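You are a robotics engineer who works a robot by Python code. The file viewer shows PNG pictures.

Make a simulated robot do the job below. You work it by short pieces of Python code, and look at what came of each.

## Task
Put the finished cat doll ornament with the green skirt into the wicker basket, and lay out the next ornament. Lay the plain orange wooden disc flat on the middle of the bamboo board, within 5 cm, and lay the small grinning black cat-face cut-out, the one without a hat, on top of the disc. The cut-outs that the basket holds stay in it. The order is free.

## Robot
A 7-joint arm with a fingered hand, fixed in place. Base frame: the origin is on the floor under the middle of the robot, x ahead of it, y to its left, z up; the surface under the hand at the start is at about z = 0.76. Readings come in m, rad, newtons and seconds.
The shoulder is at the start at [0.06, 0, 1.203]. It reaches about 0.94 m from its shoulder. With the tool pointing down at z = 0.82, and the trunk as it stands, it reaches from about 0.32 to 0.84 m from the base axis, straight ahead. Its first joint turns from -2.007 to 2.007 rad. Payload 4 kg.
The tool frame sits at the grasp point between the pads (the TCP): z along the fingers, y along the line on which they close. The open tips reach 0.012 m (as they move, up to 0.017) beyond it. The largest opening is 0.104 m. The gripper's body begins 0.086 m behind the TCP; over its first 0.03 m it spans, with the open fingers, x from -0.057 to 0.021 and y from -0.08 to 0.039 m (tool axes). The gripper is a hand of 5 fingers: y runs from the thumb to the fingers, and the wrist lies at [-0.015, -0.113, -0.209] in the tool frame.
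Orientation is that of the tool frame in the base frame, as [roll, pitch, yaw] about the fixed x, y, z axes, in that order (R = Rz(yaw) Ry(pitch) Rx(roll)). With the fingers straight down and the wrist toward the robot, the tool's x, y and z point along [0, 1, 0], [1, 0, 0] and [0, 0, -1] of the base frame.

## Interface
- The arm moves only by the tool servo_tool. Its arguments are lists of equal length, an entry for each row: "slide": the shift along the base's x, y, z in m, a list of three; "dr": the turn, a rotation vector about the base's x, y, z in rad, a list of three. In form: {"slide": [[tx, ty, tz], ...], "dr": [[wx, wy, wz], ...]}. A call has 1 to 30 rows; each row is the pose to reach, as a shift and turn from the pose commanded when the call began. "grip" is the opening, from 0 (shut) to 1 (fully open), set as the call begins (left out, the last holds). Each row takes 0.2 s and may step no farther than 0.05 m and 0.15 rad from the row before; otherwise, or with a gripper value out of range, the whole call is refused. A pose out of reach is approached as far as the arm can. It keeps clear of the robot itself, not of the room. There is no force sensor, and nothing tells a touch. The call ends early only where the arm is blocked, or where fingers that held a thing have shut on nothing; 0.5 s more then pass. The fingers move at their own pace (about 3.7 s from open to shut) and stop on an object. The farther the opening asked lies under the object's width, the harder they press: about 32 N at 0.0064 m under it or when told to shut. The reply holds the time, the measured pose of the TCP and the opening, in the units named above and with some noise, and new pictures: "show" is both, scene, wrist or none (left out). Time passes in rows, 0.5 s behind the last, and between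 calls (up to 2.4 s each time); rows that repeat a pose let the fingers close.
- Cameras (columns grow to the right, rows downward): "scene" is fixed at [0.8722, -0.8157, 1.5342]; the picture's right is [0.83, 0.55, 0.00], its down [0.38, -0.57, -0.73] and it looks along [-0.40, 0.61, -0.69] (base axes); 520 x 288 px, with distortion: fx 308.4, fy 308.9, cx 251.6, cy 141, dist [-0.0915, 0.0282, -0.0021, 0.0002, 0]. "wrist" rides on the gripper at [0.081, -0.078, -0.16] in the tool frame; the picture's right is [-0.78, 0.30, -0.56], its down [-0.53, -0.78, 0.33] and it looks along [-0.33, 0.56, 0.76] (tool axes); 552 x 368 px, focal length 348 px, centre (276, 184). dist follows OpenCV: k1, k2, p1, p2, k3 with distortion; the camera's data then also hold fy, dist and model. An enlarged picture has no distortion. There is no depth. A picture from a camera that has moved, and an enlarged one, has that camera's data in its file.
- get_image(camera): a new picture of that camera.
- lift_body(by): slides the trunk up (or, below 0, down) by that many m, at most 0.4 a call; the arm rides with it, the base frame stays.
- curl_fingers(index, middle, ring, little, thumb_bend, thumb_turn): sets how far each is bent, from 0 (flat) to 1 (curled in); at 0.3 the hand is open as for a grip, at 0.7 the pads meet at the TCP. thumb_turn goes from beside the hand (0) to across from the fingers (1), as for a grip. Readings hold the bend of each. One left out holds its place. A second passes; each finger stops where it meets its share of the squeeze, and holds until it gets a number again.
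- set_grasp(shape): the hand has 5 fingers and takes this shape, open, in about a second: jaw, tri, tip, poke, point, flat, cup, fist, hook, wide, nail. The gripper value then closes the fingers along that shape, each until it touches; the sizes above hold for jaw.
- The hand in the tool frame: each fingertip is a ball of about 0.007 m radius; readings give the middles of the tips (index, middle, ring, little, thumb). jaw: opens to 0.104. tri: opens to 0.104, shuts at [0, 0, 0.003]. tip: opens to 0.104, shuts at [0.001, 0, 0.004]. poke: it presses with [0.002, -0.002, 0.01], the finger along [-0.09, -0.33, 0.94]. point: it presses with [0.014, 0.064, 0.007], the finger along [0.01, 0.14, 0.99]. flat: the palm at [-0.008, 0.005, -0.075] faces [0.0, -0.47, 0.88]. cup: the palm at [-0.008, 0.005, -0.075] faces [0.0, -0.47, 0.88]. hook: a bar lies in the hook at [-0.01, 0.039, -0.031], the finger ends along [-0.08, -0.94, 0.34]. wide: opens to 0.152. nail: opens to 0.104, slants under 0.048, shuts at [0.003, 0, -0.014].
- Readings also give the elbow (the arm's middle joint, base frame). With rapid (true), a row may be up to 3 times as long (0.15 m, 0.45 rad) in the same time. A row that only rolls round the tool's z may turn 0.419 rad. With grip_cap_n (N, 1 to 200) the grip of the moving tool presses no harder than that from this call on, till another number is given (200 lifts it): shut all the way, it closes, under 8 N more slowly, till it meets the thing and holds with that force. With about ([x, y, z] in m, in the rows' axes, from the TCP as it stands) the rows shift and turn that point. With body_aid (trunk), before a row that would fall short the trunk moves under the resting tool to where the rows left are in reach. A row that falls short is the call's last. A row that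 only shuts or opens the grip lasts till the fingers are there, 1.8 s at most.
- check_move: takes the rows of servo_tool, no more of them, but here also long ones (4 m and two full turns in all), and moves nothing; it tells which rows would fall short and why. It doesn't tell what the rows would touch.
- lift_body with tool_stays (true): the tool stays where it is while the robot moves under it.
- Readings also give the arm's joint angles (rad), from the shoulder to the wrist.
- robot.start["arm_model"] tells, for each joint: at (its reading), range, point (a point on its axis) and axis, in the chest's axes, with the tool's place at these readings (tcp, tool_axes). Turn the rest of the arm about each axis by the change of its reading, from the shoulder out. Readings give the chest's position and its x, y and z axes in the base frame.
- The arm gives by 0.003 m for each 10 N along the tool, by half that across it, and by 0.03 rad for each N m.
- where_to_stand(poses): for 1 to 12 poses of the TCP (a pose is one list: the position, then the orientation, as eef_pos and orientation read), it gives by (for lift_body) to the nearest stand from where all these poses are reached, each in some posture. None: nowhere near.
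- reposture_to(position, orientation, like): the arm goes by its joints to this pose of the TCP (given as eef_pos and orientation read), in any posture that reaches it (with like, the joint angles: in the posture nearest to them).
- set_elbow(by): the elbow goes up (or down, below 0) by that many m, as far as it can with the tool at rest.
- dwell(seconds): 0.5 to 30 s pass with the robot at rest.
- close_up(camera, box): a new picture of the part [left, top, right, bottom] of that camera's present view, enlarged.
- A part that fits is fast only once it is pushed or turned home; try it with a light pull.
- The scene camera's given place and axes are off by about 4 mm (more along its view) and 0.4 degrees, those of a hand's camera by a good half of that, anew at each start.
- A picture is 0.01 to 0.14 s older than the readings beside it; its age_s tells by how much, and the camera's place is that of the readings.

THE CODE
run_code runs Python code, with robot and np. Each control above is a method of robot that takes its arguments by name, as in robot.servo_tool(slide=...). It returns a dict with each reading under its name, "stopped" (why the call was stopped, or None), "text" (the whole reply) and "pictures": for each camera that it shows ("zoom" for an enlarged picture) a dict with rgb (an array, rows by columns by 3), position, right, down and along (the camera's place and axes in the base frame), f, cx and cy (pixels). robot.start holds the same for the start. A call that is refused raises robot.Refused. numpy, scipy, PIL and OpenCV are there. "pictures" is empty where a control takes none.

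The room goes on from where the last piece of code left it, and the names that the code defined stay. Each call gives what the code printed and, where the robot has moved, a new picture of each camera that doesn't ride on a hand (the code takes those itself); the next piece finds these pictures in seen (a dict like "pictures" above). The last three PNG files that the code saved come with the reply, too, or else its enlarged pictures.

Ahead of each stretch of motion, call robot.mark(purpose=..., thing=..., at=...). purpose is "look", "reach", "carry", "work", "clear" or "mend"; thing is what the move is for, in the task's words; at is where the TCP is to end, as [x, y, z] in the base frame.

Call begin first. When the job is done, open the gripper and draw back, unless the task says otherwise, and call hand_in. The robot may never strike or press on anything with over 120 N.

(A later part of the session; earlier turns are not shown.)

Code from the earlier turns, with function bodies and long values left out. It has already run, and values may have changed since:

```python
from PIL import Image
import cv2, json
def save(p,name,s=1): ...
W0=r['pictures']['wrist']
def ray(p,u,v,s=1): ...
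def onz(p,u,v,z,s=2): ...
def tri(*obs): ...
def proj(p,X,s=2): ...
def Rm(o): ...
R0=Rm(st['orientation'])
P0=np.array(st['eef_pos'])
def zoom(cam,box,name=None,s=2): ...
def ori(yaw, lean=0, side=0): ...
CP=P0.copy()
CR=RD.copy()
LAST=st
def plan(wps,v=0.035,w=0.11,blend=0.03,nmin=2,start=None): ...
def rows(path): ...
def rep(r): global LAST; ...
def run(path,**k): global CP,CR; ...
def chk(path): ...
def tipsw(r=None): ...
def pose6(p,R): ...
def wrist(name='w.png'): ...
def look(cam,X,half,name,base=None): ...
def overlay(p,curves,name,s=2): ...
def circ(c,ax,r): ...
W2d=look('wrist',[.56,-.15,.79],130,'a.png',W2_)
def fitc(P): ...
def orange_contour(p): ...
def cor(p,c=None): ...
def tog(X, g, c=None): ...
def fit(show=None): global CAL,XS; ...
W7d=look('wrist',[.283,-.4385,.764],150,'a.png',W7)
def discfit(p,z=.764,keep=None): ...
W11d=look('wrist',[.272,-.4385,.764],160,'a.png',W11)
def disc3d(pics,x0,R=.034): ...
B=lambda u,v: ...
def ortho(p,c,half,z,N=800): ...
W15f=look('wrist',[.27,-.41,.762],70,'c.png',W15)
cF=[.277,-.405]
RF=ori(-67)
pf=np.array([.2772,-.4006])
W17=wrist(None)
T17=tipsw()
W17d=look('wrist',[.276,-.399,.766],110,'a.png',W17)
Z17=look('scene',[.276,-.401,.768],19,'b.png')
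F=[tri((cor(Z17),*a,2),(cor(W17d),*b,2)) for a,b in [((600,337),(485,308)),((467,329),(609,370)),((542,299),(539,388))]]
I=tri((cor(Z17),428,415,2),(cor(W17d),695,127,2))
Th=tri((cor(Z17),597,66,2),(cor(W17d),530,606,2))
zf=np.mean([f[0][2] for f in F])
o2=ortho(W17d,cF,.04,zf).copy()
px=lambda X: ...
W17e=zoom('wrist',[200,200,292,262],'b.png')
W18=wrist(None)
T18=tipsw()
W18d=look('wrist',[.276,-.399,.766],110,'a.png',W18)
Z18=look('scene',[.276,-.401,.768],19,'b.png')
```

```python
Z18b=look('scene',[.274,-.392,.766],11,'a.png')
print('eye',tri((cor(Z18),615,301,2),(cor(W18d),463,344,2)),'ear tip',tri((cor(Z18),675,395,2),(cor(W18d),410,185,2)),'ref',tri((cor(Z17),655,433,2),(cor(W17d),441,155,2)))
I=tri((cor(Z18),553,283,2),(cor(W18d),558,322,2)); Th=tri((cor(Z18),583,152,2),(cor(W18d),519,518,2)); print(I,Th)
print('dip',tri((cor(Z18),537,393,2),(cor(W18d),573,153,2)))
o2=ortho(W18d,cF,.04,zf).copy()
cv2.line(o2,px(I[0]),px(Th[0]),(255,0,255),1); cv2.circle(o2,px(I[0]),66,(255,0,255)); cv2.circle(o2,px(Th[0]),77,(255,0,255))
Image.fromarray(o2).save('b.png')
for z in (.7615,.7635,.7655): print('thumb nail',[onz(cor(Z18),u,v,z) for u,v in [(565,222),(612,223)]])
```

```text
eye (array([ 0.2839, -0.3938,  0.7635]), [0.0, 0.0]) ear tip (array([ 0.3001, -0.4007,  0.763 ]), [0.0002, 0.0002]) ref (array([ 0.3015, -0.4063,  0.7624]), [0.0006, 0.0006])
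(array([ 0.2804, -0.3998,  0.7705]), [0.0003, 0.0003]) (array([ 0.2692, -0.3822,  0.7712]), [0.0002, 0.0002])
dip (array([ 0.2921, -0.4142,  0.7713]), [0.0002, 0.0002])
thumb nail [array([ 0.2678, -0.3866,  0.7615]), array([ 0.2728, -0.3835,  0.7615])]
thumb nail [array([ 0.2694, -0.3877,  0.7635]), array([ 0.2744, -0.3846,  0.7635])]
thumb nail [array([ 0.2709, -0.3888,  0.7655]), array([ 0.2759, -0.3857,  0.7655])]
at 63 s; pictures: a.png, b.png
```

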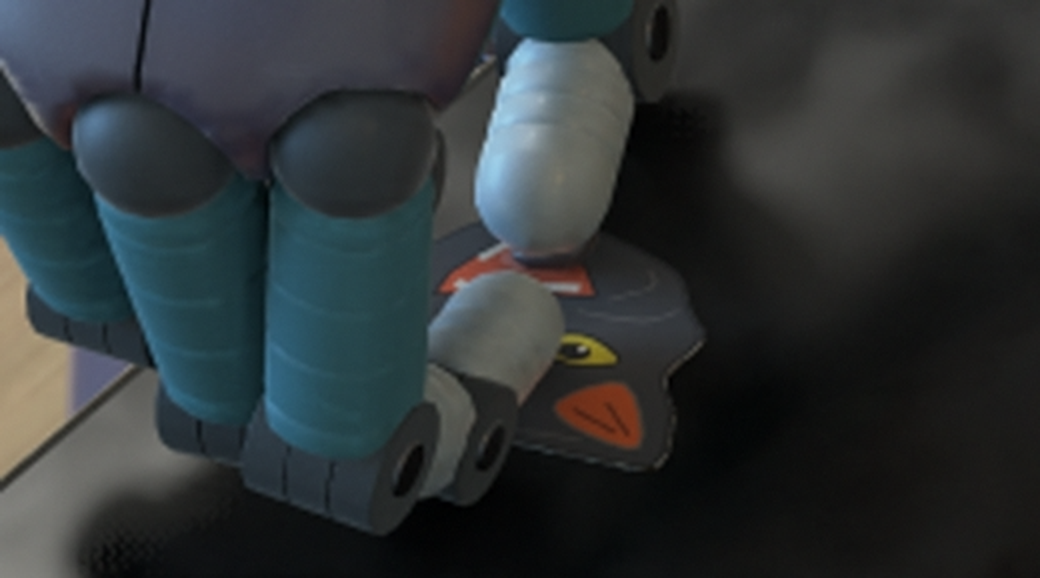

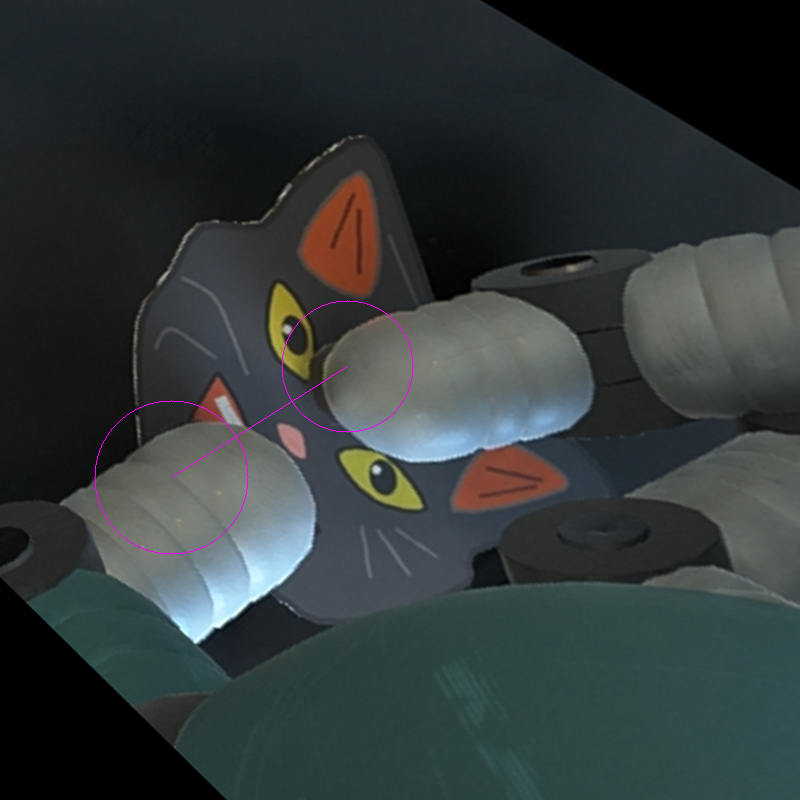

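```python
def intool(p,u,v,x):
    # point on the ray with given tool x, from the nominal camera mount
    q=cor(p); o,d=ray(q,u,v,2)
    A0=np.c_[W0['right'],W0['down'],W0['along']]; At=R0.T@A0; ct=R0.T@(W0['position']-P0)
    A=np.c_[p['right'],p['down'],p['along']]; R=A@At.T; P=p['position']-R@ct
    o=R.T@(o-P); d=R.T@d; return o+d*(x-o[0])/d[0]
for nm,p,uv,tip in [('.61',W2d,(655,158),[.0082,.0189,.0041]),('.47',W11d,(623,72),[.009,.0359,.0038]),('.37',W7d,(668,72),[.0011,.0485,.004]),('nail',W15f,(648,483),[.0005,.029,-.0141])]:
    for dx in (.008,.010):
        X=intool(p,*uv,tip[0]+dx); d=np.array(tip)-X; print(nm,X,'len',np.hypot(d[1],d[2]).round(4),'slant',np.degrees(np.arctan2(-d[1],d[2])).round(1))
for nm,p,uv,tip in [('th.61',W2d,(581,593),[0,-.0199,.0028]),('th.46',W11d,(489,608),[-.0009,-.0392,.003])]:
    X=intool(p,*uv,tip[0]+.011); d=np.array(tip)-X; print(nm,X,'len',np.hypot(d[1],d[2]).round(4),'slant',np.degrees(np.arctan2(d[1],d[2])).round(1))
for yw,ln in [(0,45),(0,60),(-20,55),(-35,55)]:
    print(yw,ln); chk([(CP+[0,0,.04],CR),(np.array([.26,-.399,.82]),ori(yw,ln)),(np.array([.265,-.399,.76]),ori(yw,ln)),(np.array([.235,-.399,.76]),ori(yw,ln)),(np.array([.24,-.399,.84]),ori(yw,ln)),(np.array([.5,-.214,.82]),ori(yw,33))])
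Image.fromarray(np.clip(cv2.resize(W17e['rgb'],None,fx=2,fy=2,interpolation=cv2.INTER_CUBIC).astype(float)*3.5,0,255).astype('u1')).save('a.png')
zoom('scene',[60,20,260,200],'b.png')
print([ (z,onz(cor(W7d),u,v,z)) for z in (.74,.73) for u,v in [(0,480),(380,665)]])
```

```text
.61 [ 0.0162  0.0288 -0.0083] len 0.0159 slant 38.4
.61 [ 0.0182  0.0252 -0.0134] len 0.0186 slant 19.7
.47 [ 0.017   0.0414 -0.0131] len 0.0177 slant 17.9
.47 [ 0.019   0.0373 -0.018 ] len 0.0219 slant 3.6
.37 [ 0.0091  0.047  -0.0132] len 0.0172 slant -4.9
.37 [ 0.0111  0.0433 -0.0175] len 0.0222 slant -13.6
nail [ 0.0085  0.0416 -0.0226] len 0.0152 slant 56.1
nail [ 0.0105  0.038  -0.0267] len 0.0155 slant 35.8
th.61 [ 0.011  -0.0333 -0.0226] len 0.0288 slant 27.8
th.46 [ 0.0101 -0.0478 -0.0213] len 0.0258 slant 19.4
0 45
every row is in reach
fingertips at the last pose, as now bent (base frame): [[0.491, -0.21, 0.834], [0.465, -0.224, 0.865], [0.459, -0.24, 0.869], [0.455, -0.252, 0.874], [0.473, -0.213, 0.824]]
0 60
every row is in reach
fingertips at the last pose, as now bent (base frame): [[0.491, -0.21, 0.834], [0.465, -0.224, 0.865], [0.459, -0.24, 0.869], [0.455, -0.252, 0.874], [0.473, -0.213, 0.824]]
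-20 55
every row is in reach
fingertips at the last pose, as now bent (base frame): [[0.493, -0.208, 0.834], [0.464, -0.212, 0.865], [0.452, -0.225, 0.869], [0.445, -0.235, 0.874], [0.475, -0.205, 0.824]]
-35 55
every row is in reach
fingertips at the last pose, as now bent (base frame): [[0.495, -0.207, 0.834], [0.466, -0.203, 0.865], [0.451, -0.213, 0.869], [0.442, -0.221, 0.874], [0.478, -0.199, 0.824]]
[(0.74, array([ 0.2389, -0.3782,  0.74  ])), (0.74, array([ 0.2386, -0.4388,  0.74  ])), (0.73, array([ 0.2415, -0.379 ,  0.73  ])), (0.73, array([ 0.2412, -0.4429,  0.73  ]))]
at 63 s; pictures: scene, a.png, b.png
```

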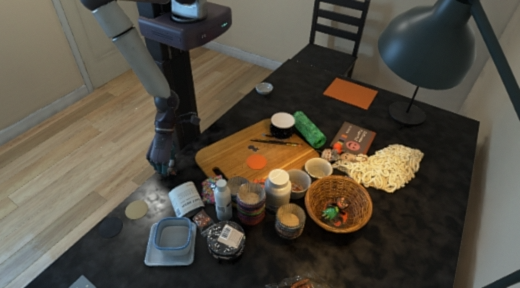

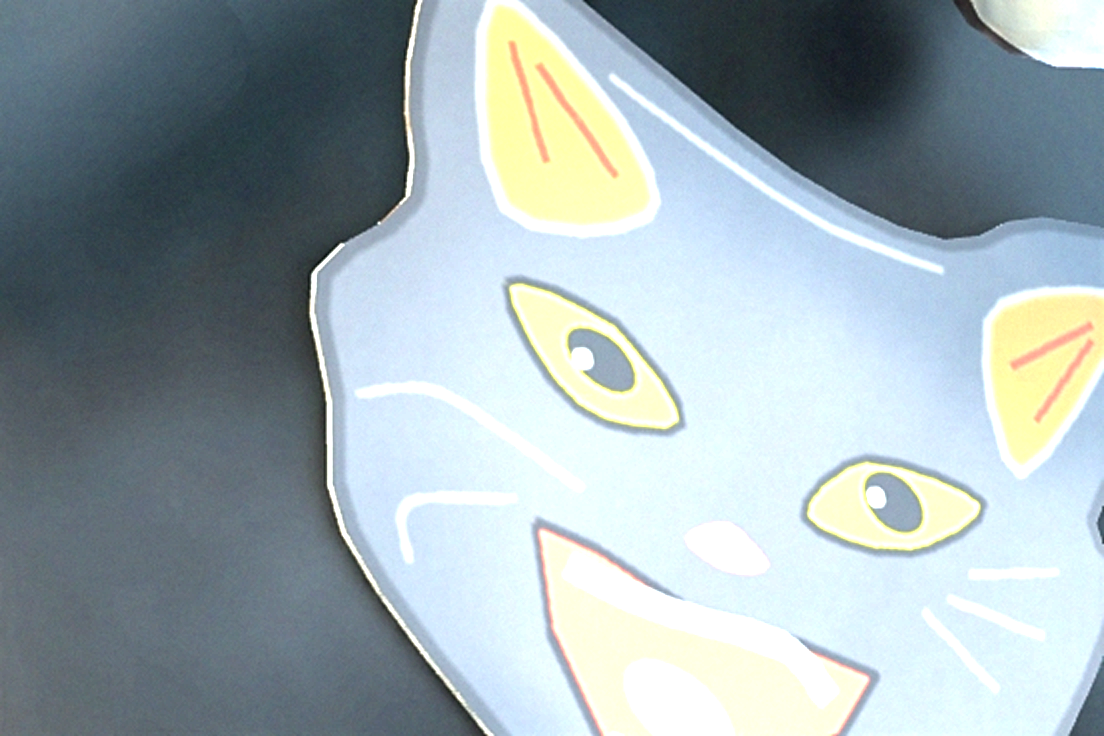

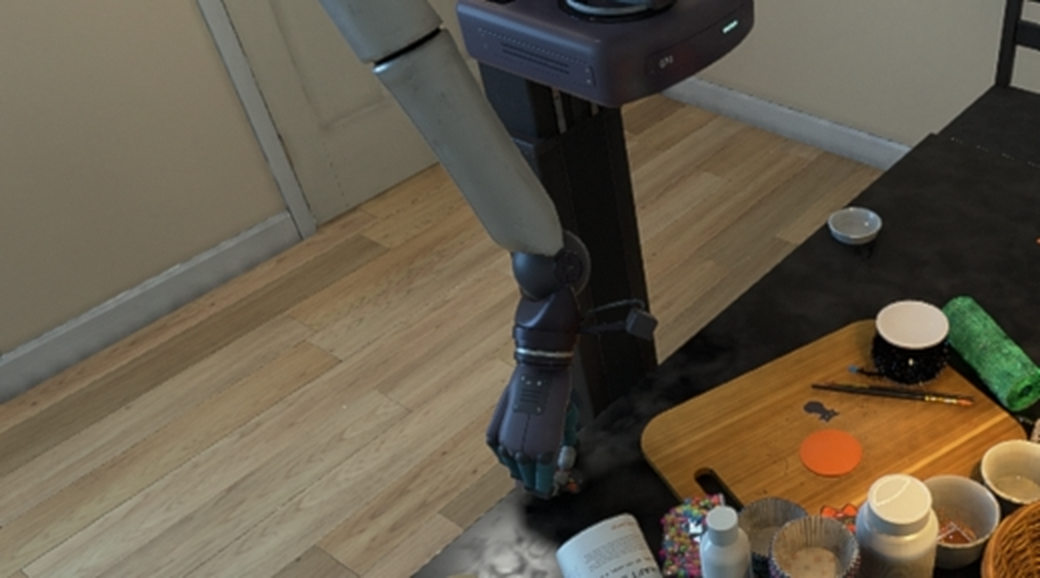

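```python
robot.mark(purpose='mend',thing='small grinning black cat-face cut-out without a hat',at=[.262,-.403,.765])
run([(CP+[0,0,d],CR) for d in (.006,.016,.030,.040)])
W19=wrist(None); W19d=look('wrist',[.276,-.399,.775],110,'a.png',W19); Z19=look('scene',[.276,-.399,.775],24,'b.png')
Z19f=look('scene',[.275,-.40,.762],14,None)
o1=ortho(Z19f,cF,.04,.7624); o2=ortho(W19d,cF,.04,.7624)
Image.fromarray(np.clip(np.hstack([o1,o2]).astype(float)*1.6,0,255).astype('u1')).save('c.png')
OUT=np.array([(415,115),(435,125),(460,235),(490,320),(535,392),(580,403),(640,455),(650,490),(620,510),(505,540),(497,572),(410,598),(345,602),(305,572),(235,535),(195,490),(183,440),(180,300),(200,260),(245,200),(315,195),(345,160)],'f4')
for c in (OUT,cv2.convexHull(OUT)):
    m=cv2.moments(c); print(m['m10']/m['m00'],m['m01']/m['m00'])
```

```text
t 64.0 stop None pos [0.2739, -0.4021, 0.792] err [-0.0033 -0.0012  0.001 ] rot [ 0.0007  0.0025 -0.0034] gap 0.0 bend [0.78, 1.0, 1.0, 1.0, 0.5, 1.0]
 tips [[0.0043, 0.0005, -0.0151], [-0.0078, -0.003, -0.0568], [-0.0247, -0.0049, -0.064], [-0.037, -0.0067, -0.069], [0.0031, -0.0138, -0.0154]]
 q [1.513, 1.227, 0.44, 1.936, 0.365, -0.672, -0.686] elbow [0.0759, -0.3301, 1.3223] chest [0.0014, -0.002, 1.2054]
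375.8359598597043 389.6970315121349
389.18894771383856 381.6930885074047
at 64 s; pictures: scene, a.png, b.png, c.png
```

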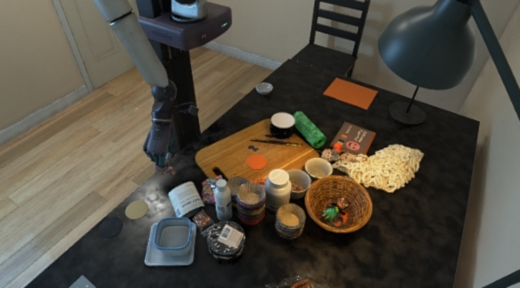

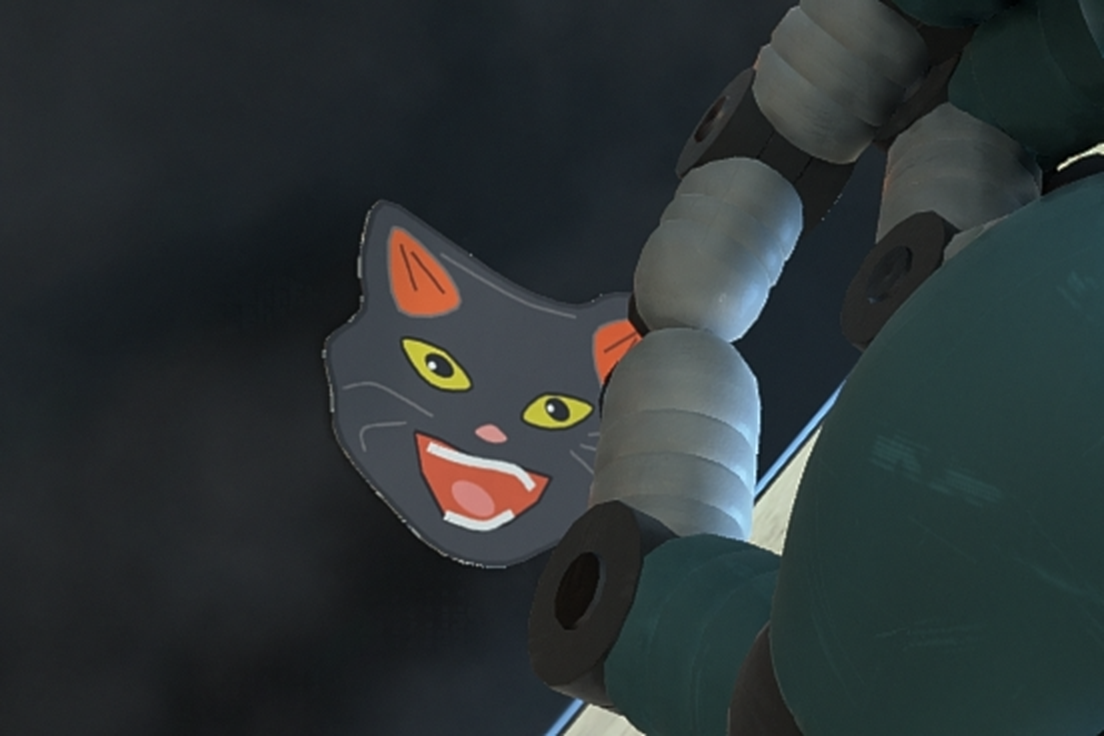

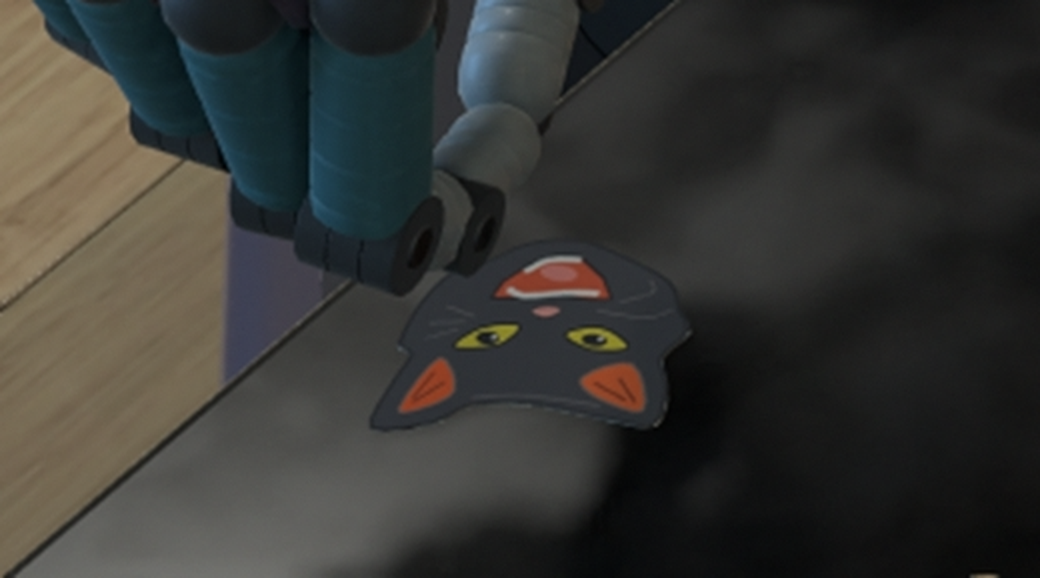

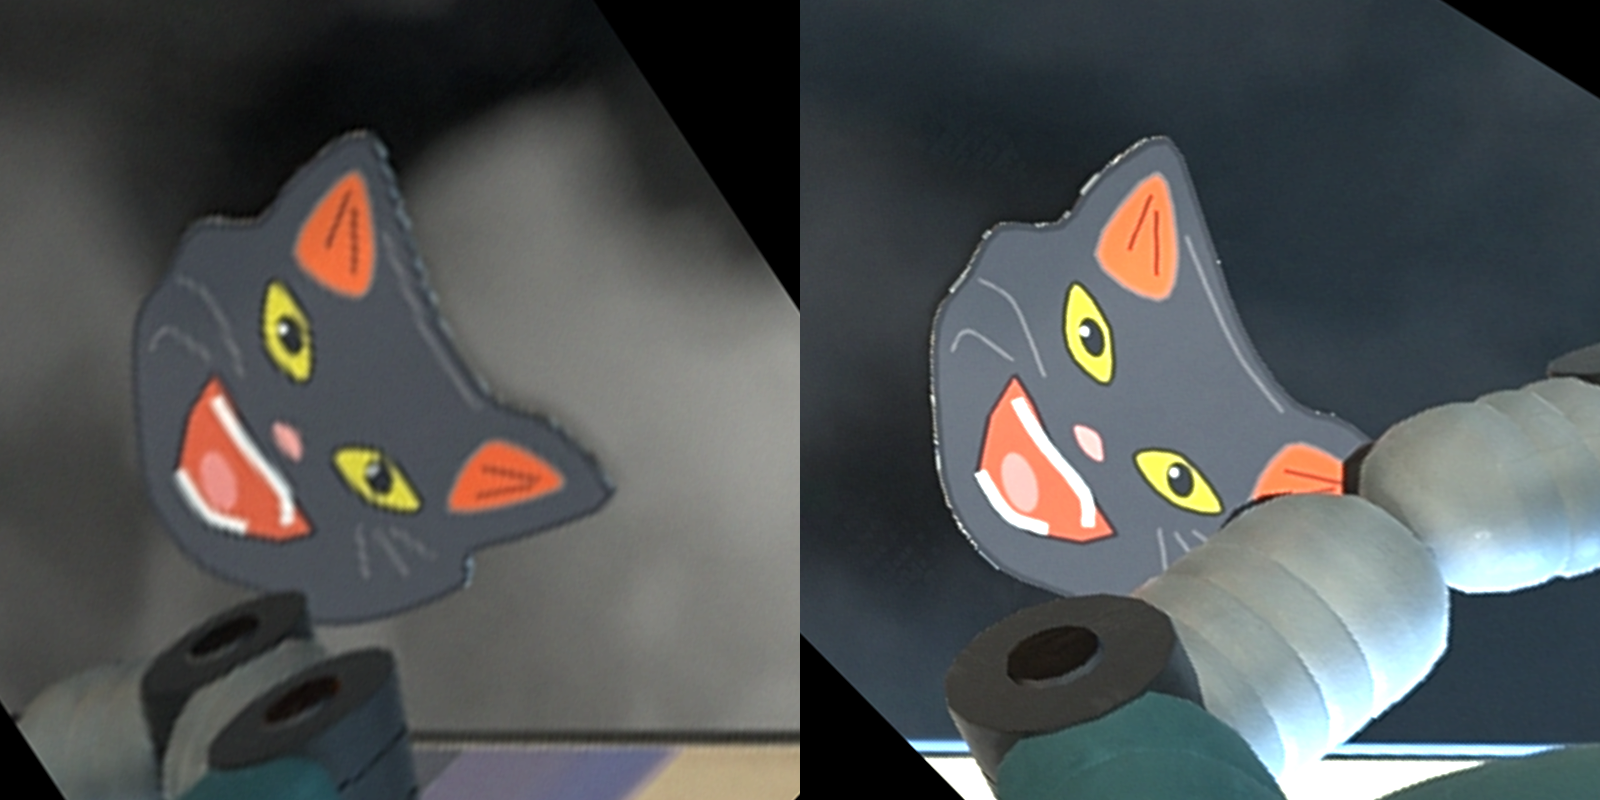

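```python
RL=ori(0,50)
rep(robot.curl_fingers(index=0.675,thumb_bend=0.3,thumb_turn=0.95))
ti=np.array(LAST['fingertips'][0]); 
if abs(ti[2]-.004)>.003 or abs(ti[1]-.0105)>.003: ti=np.array([.006,.0105,.004])
ph=np.array([.272,-.399,.782])-RL@ti+[.002,.001,-.001]; print(ph)
path=plan([([.255,-.403,.822],ori(-22,26)),([ph[0]-.006,ph[1],.805],RL),(ph,RL)],v=0.03,w=0.13,blend=0.015)
for p,r in path: print(p+r@[0,-.06,.002],end=' ')
c=robot.check_move(**rows(path))['text']; print(c)
if c.startswith('every'):
    run(path)
    W20=wrist('c.png'); T20=tipsw(); W20d=look('wrist',T20[0]+[-.01,0,-.012],110,'a.png',W20); Z20=look('scene',[.26,-.399,.775],24,'b.png'); print(T20)
```

```text
t 65.4 stop None pos [0.2739, -0.4023, 0.792] err [-0.0033 -0.0014  0.001 ] rot [ 0.0007  0.0025 -0.0034] gap 0.0 bend [0.77, 1.0, 1.0, 1.0, 0.52, 1.0]
 tips [[0.0049, -0.0026, -0.0114], [-0.0078, -0.003, -0.0568], [-0.0247, -0.0049, -0.064], [-0.037, -0.0067, -0.069], [0.008, -0.0151, -0.0071]]
 q [1.513, 1.227, 0.44, 1.936, 0.365, -0.672, -0.686] elbow [0.0759, -0.3301, 1.3223] chest [0.0014, -0.002, 1.2054]
[ 0.2642 -0.404   0.7755]
[ 0.2509 -0.3467  0.7892] [ 0.2452 -0.3489  0.7896] [ 0.2372 -0.3528  0.7902] [ 0.2298 -0.3574  0.7907] [ 0.223  -0.3626  0.7913] [ 0.217  -0.3683  0.7919] [ 0.2117 -0.3744  0.7926] [ 0.2073 -0.3809  0.7933] [ 0.207  -0.3863  0.7883] [ 0.2096 -0.391   0.7801] [ 0.2128 -0.3956  0.7721] [ 0.2168 -0.4     0.7645] [ 0.2216 -0.4035  0.7538] [ 0.2253 -0.404   0.7375] [ 0.2272 -0.404   0.7283] every row is in reach
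fingertips at the last pose, as now bent (base frame): [[0.252, -0.4, 0.783], [0.217, -0.413, 0.811], [0.21, -0.43, 0.814], [0.206, -0.442, 0.816], [0.247, -0.397, 0.77]]
t 69.1 stop None pos [0.2633, -0.4033, 0.776] err [-0.0009  0.0007  0.0005] rot [ 0.001   0.0011 -0.0038] gap 0.0458 bend [0.74, 1.0, 1.0, 1.0, 0.3, 0.93]
 tips [[0.0056, 0.0001, -0.0043], [-0.0095, -0.0033, -0.0572], [-0.0247, -0.0049, -0.064], [-0.037, -0.0067, -0.069], [0.0082, -0.0597, 0.0023]]
 q [1.696, 1.674, 0.07, 1.265, -1.724, -1.48, 0.209] elbow [0.0157, -0.3439, 1.1676] chest [-0.0012, -0.0018, 1.2032]
[[ 0.2601 -0.3977  0.7788]
 [ 0.2174 -0.4127  0.8103]
 [ 0.2111 -0.4278  0.8134]
 [ 0.206  -0.4401  0.8152]
 [ 0.2267 -0.3949  0.7288]]
at 69 s; pictures: scene, c.png, a.png, b.png
```

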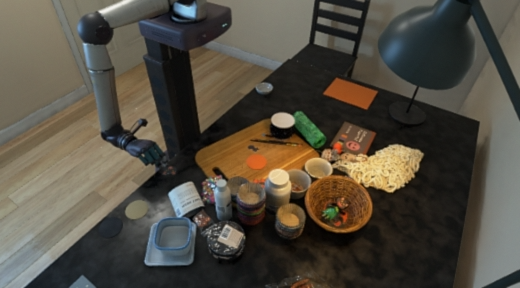

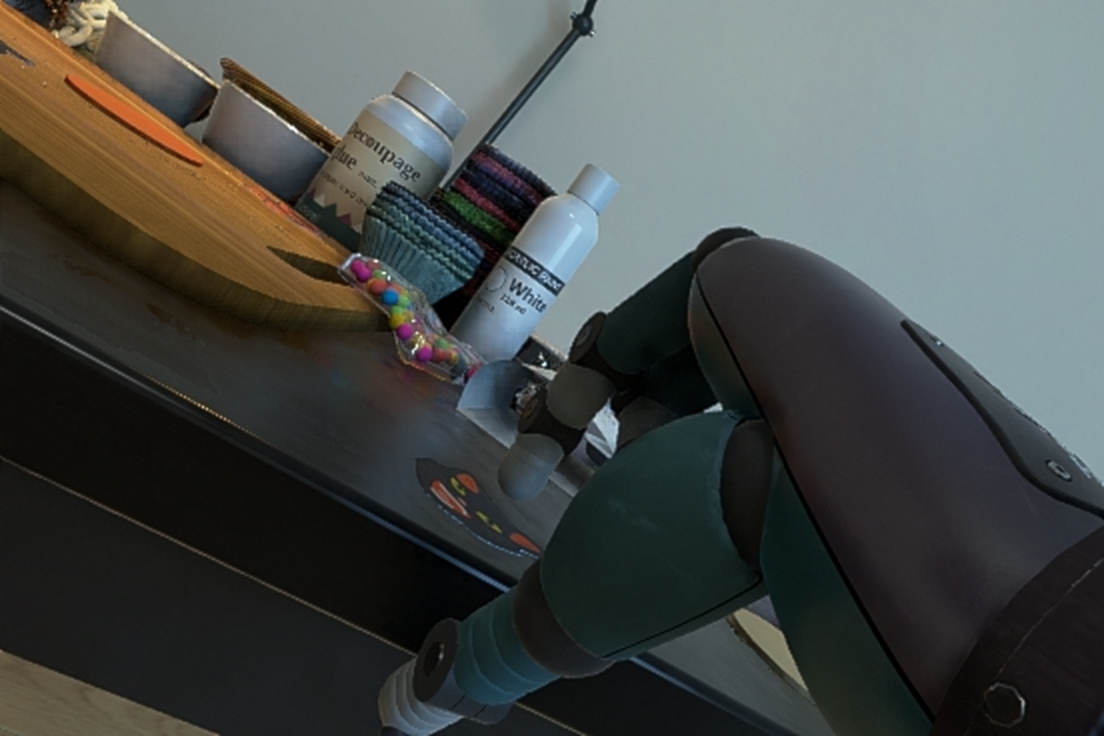

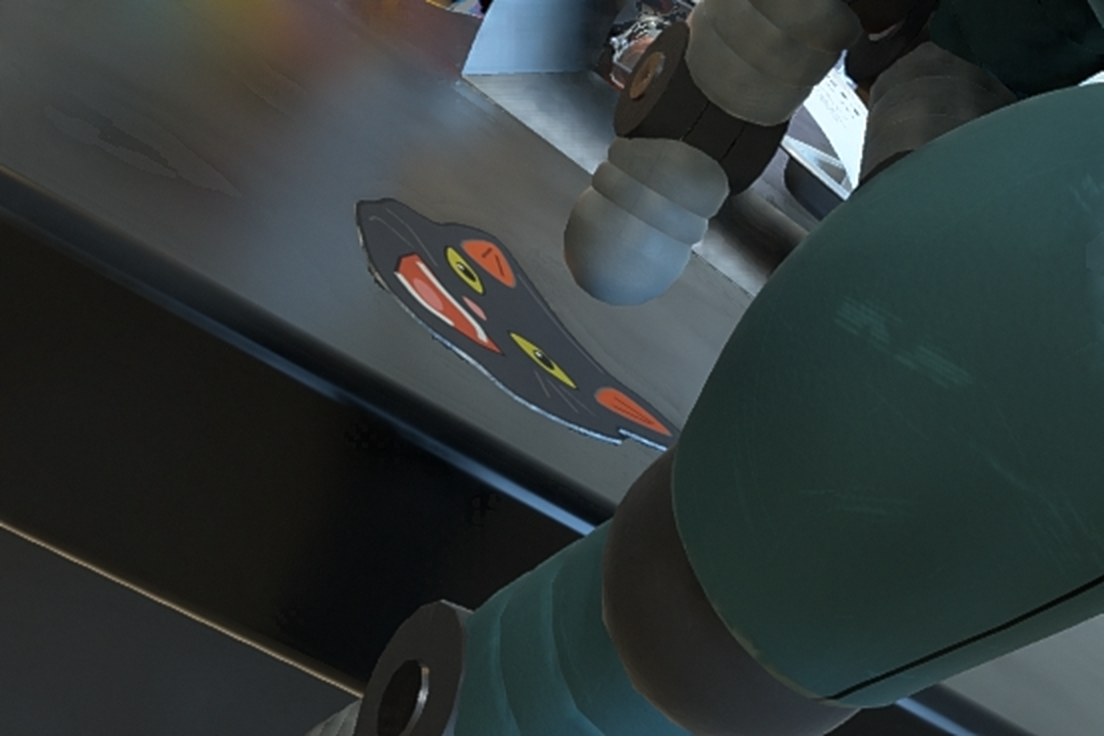

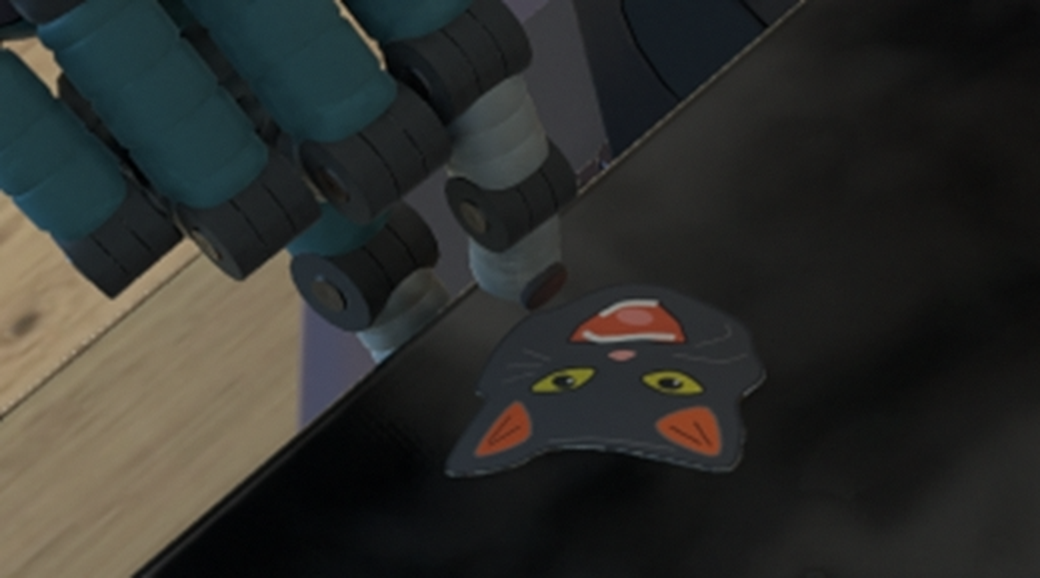

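```python
rep(robot.curl_fingers(index=0.675))
W21=wrist(None); T21=tipsw(); W21d=look('wrist',[.255,-.399,.768],110,'a.png',W21); Z21=look('scene',[.26,-.399,.775],24,'b.png'); print(T21[[0,4]])
print('edge',[onz(cor(Z21),u,v,.7615) for u,v in [(135,575),(440,312),(800,5)]])
```

```text
t 70.0 stop None pos [0.2632, -0.4034, 0.7761] err [-0.001   0.0006  0.0006] rot [ 0.001   0.0011 -0.0048] gap 0.0478 bend [0.73, 1.0, 1.0, 1.0, 0.33, 0.93]
 tips [[0.0054, 0.0022, -0.0017], [-0.0095, -0.0033, -0.0572], [-0.0247, -0.0049, -0.064], [-0.037, -0.0067, -0.069], [0.0082, -0.0611, 0.0008]]
 q [1.696, 1.674, 0.07, 1.267, -1.724, -1.478, 0.209] elbow [0.0157, -0.3439, 1.1676] chest [-0.0012, -0.0018, 1.2032]
[[ 0.2633 -0.398   0.7789]
 [ 0.2245 -0.395   0.7288]]
edge [array([ 0.2421, -0.467 ,  0.7615]), array([ 0.2417, -0.4028,  0.7615]), array([ 0.2419, -0.3208,  0.7615])]
at 70 s; pictures: scene, a.png, b.png
```

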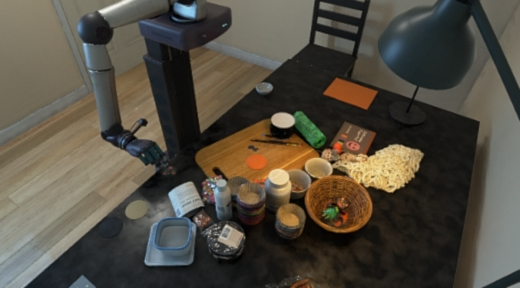

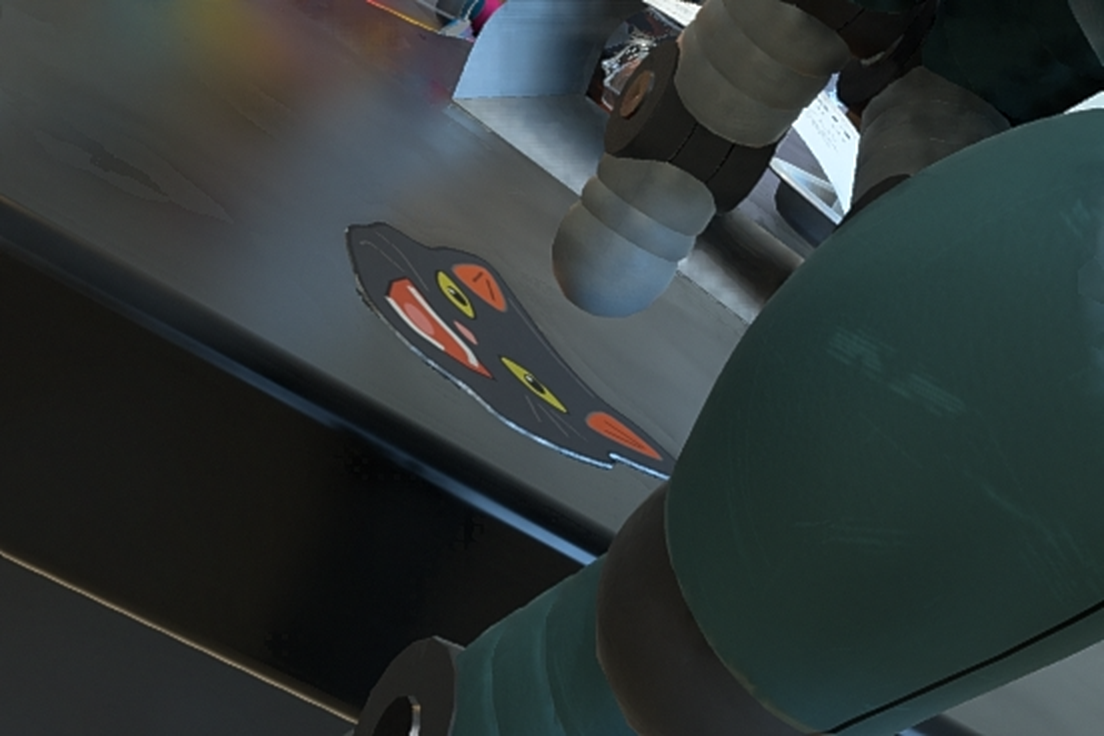

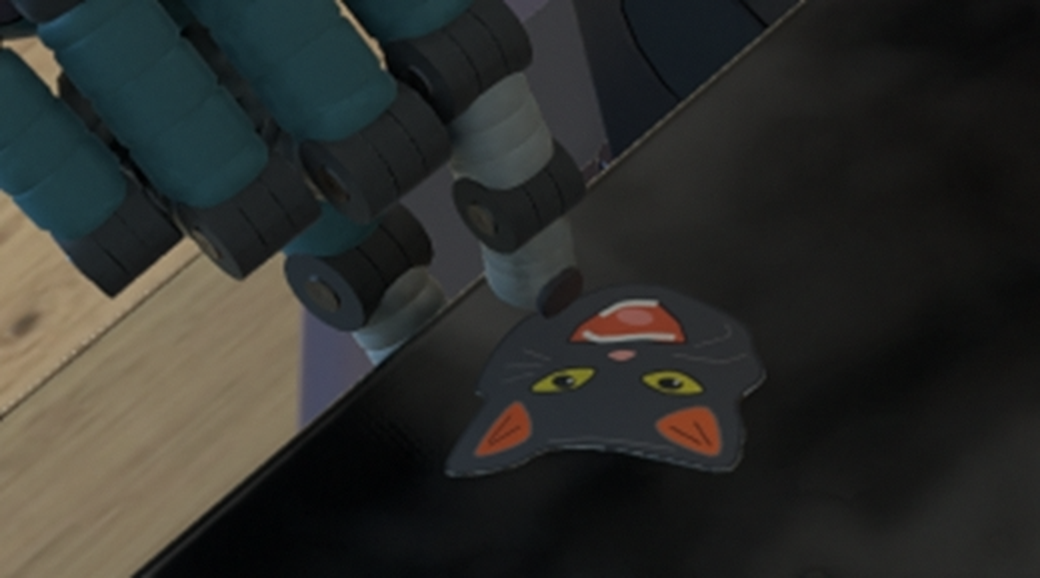

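```python
print(LAST['text'])
chk([(CP,CR)])
print(tri((cor(Z21),528,268,2),(cor(W21d),615,255,2)),[tri((cor(Z21),*a,2),(cor(W21d),*b,2)) for a,b in [((672,383),(456,296)),((565,381),(535,384)),((621,356),(465,332))]])
print('dip',tri((cor(Z21),483,218,2),(cor(W21d),636,92,2)), onz(cor(Z21),483,218,.796))
```

```text
clock: 70.0
eef_pos: [0.2632, -0.4034, 0.7761]
orientation: [2.27, -0.001, 1.566]
finger_gap: 0.0478
shape: fingers
bend: [0.73, 1.0, 1.0, 1.0, 0.33, 0.93]
fingertips: [[0.0054, 0.0022, -0.0017], [-0.0095, -0.0033, -0.0572], [-0.0247, -0.0049, -0.064], [-0.037, -0.0067, -0.069], [0.0082, -0.0611, 0.0008]]
joint angles: [1.696, 1.674, 0.07, 1.267, -1.724, -1.478, 0.209]
elbow: [0.0157, -0.3439, 1.1676]
trunk travel left (down, up): [-0.783, 0.207]
chest position: [-0.0012, -0.0018, 1.2032]
chest axes: [[1.0, 0.0, 0.0001], [0.0, 1.0, 0.0013], [-0.0001, -0.0013, 1.0]]
every row is in reach
fingertips at the last pose, as now bent (base frame): [[0.262, -0.4, 0.779], [0.217, -0.414, 0.811], [0.21, -0.43, 0.814], [0.206, -0.442, 0.816], [0.224, -0.397, 0.729]]
(array([ 0.2619, -0.3994,  0.7806]), [0.0006, 0.0006]) [(array([ 0.2827, -0.3942,  0.7614]), [0.0009, 0.0009]), (array([ 0.2683, -0.4032,  0.7615]), [0.0009, 0.0009]), (array([ 0.2721, -0.3942,  0.7614]), [0.0006, 0.0006])]
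dip (array([ 0.2618, -0.3971,  0.7952]), [0.006, 0.006]) [ 0.2613 -0.4036  0.796 ]
at 70 s; pictures: scene
```

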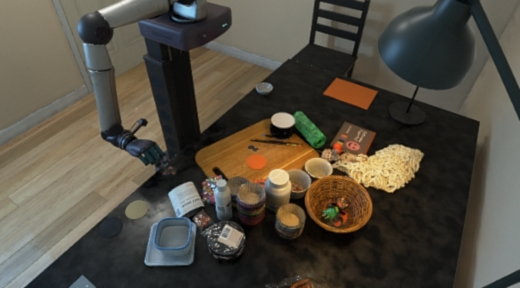

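```python
robot.mark(purpose='reach',thing='small grinning black cat-face cut-out without a hat',at=[.27,-.404,.763])
run(plan([(CP+[.006,0,-.0085],RL)],nmin=3))
W22=wrist(None); T22=tipsw(); W22d=look('wrist',[.26,-.399,.765],100,'a.png',W22); Z22=look('scene',[.26,-.399,.765],20,'b.png'); print(T22[[0,4]])
```

```text
t 71.0 stop None pos [0.2687, -0.4049, 0.7686] err [-0.0015 -0.0009  0.0016] rot [ 0.003   0.0011 -0.0038] gap 0.0522 bend [0.71, 1.0, 1.0, 1.0, 0.33, 0.93]
 tips [[0.0049, 0.0059, 0.001], [-0.0095, -0.0033, -0.0572], [-0.0247, -0.0049, -0.064], [-0.037, -0.0067, -0.069], [0.0082, -0.0611, 0.0008]]
 q [1.686, 1.7, 0.073, 1.237, -1.717, -1.473, 0.213] elbow [0.0192, -0.3434, 1.1571] chest [-0.0012, -0.0018, 1.2032]
[[ 0.2733 -0.4     0.7725]
 [ 0.23   -0.3964  0.7213]]
at 71 s; pictures: scene, a.png, b.png
```

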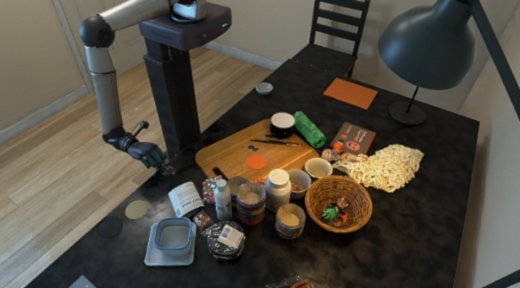

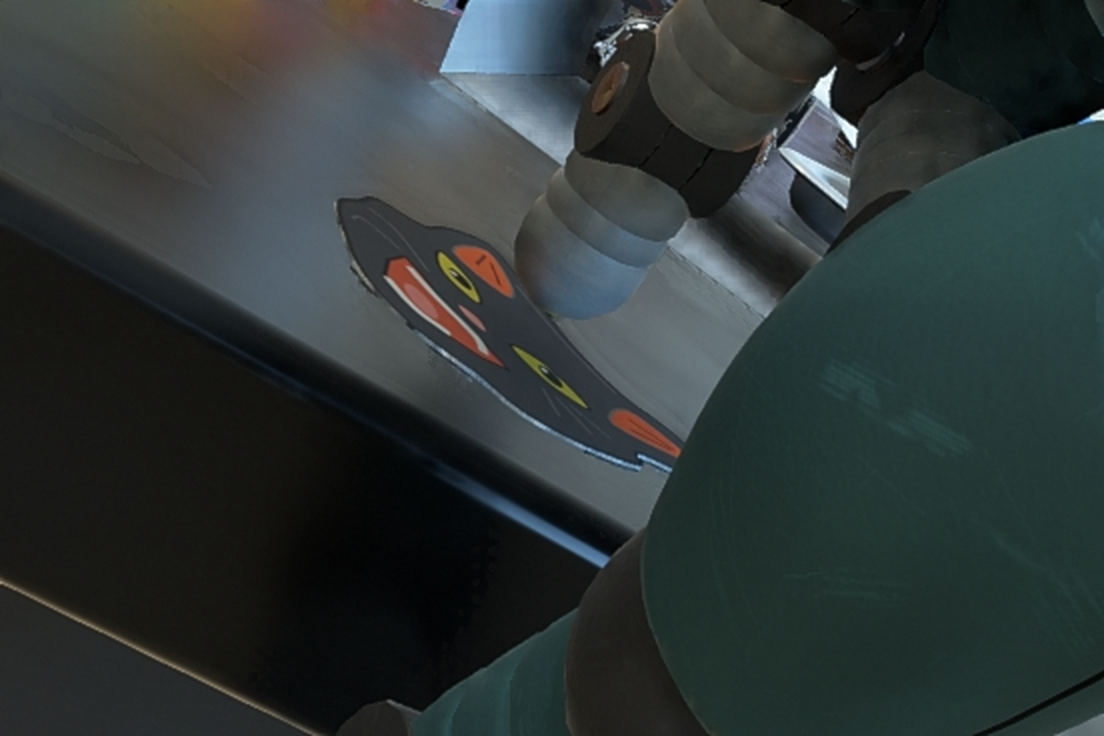

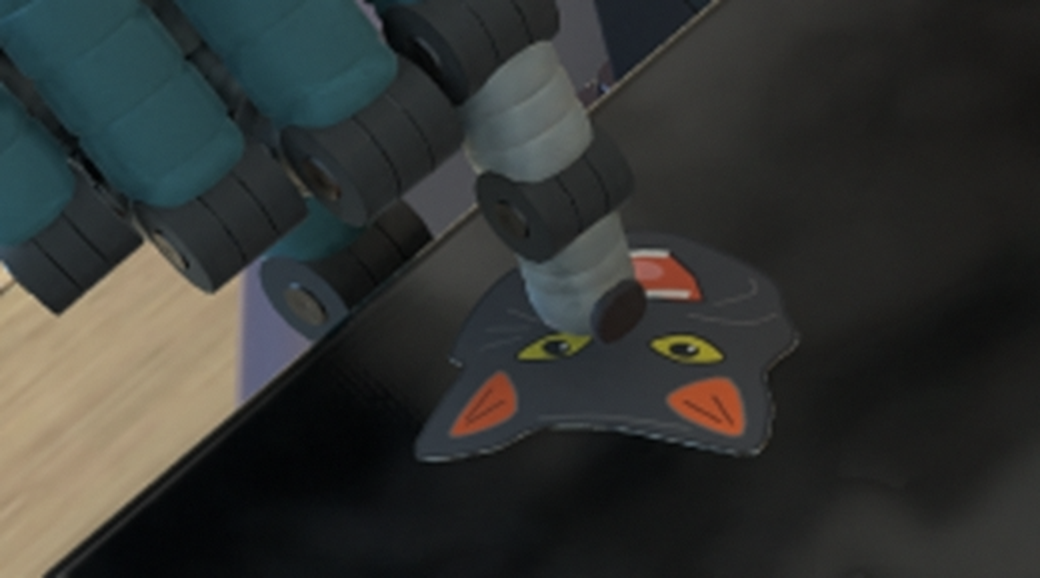

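```python
run(plan([(CP+[-.004,.0005,-.0028],RL)],nmin=6))
W23=wrist(None); T23=tipsw(); W23d=look('wrist',[.26,-.399,.765],100,'a.png',W23); Z23=look('scene',[.26,-.399,.765],20,'b.png'); print(T23[[0,4]])
```

```text
t 72.4 stop None pos [0.2646, -0.4044, 0.7657] err [-0.0016 -0.0009  0.0015] rot [ 0.001   0.0011 -0.0048] gap 0.0564 bend [0.67, 1.0, 1.0, 1.0, 0.33, 0.93]
 tips [[0.006, 0.0111, 0.0038], [-0.0095, -0.0033, -0.0572], [-0.0247, -0.0049, -0.064], [-0.037, -0.0067, -0.069], [0.0082, -0.0611, 0.0008]]
 q [1.691, 1.709, 0.066, 1.227, -1.721, -1.48, 0.215] elbow [0.0174, -0.3437, 1.1535] chest [-0.0012, -0.0018, 1.2032]
[[ 0.2747 -0.3985  0.7718]
 [ 0.2259 -0.396   0.7184]]
at 72 s; pictures: scene, a.png, b.png
```

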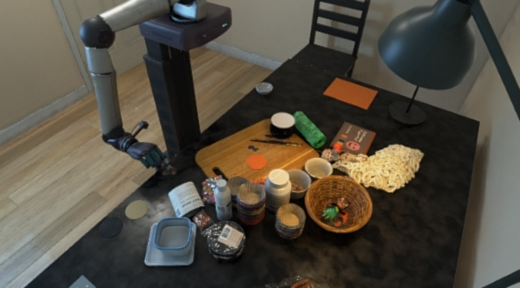

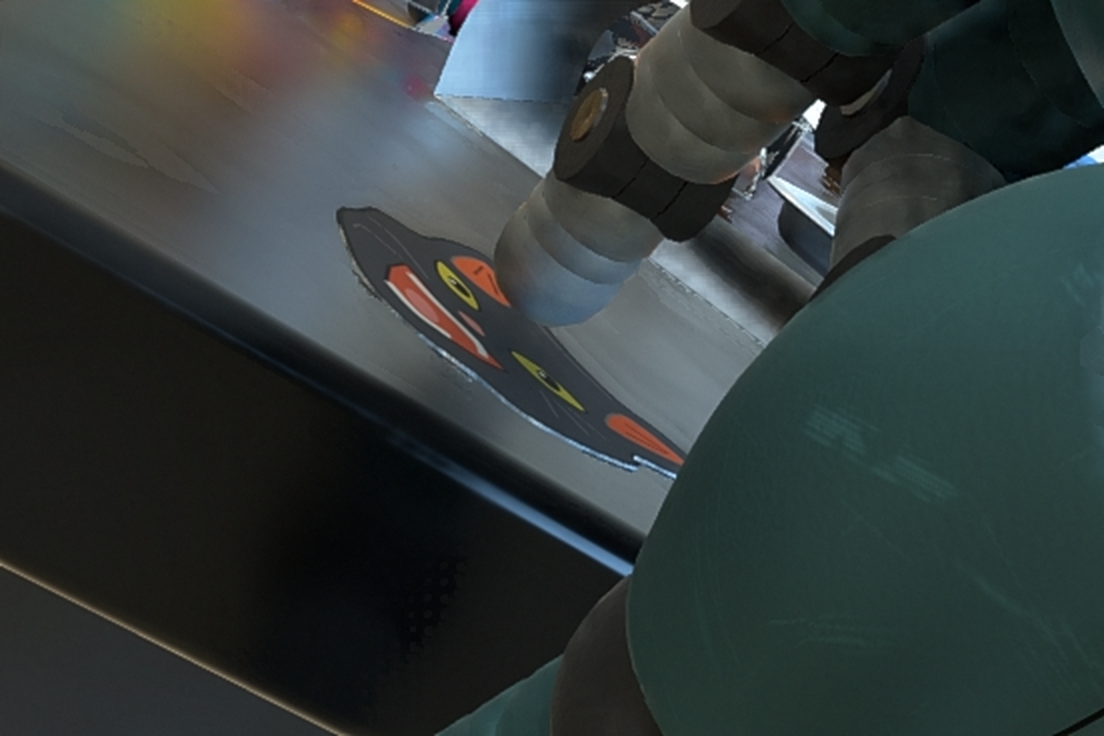

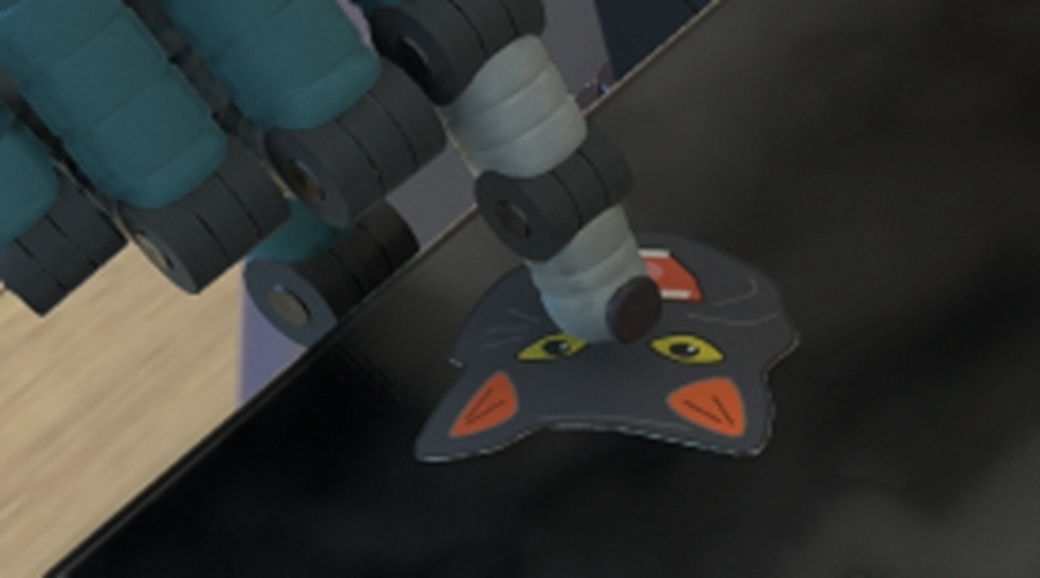

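```python
I=tri((cor(Z23),594,291,2),(cor(W23d),559,262,2)); F=[tri((cor(Z23),*a,2),(cor(W23d),*b,2)) for a,b in [((686,349),(459,287)),((557,347),(548,381))]]
h=I[0][2]-np.mean([f[0][2] for f in F])-.0066; print(I,F,h)
assert .001<h<.007
robot.mark(purpose='work',thing='slide the cat-face cut-out over the table edge to pinch it',at=[.235,-.404,.76])
p0=CP+[-.001,0,-h-.0013]
run([(CP+[-.0005,0,-h*.6],RL),(p0,RL)]+[(p0+[-d,0,0],RL) for d in (.001,.005,.010,.015,.018)])
W24=wrist(None); T24=tipsw(); W24d=look('wrist',[.25,-.399,.765],100,'a.png',W24); Z24=look('scene',[.25,-.399,.765],20,'b.png'); print(T24[[0,4]])
```

```text
(array([ 0.2733, -0.3981,  0.7716]), [0.0001, 0.0001]) [(array([ 0.2827, -0.3937,  0.7617]), [0.0004, 0.0004]), (array([ 0.2683, -0.4026,  0.7616]), [0.0003, 0.0003])] 0.0033862498697452784
t 74.3 stop None pos [0.2461, -0.4053, 0.7606] err [-0.0011 -0.0018  0.0011] rot [ 0.003   0.0011 -0.0038] gap 0.0578 bend [0.65, 1.0, 1.0, 1.0, 0.33, 0.93]
 tips [[0.0055, 0.0121, 0.0044], [-0.0095, -0.0033, -0.0572], [-0.0247, -0.0049, -0.064], [-0.037, -0.0067, -0.069], [0.0082, -0.0611, 0.0008]]
 q [1.714, 1.721, 0.04, 1.204, -1.735, -1.511, 0.22] elbow [0.0094, -0.3435, 1.1517] chest [-0.0013, -0.0017, 1.2032]
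[[ 0.2573 -0.3999  0.767 ]
 [ 0.2074 -0.3968  0.7133]]
at 74 s; pictures: scene, a.png, b.png
```

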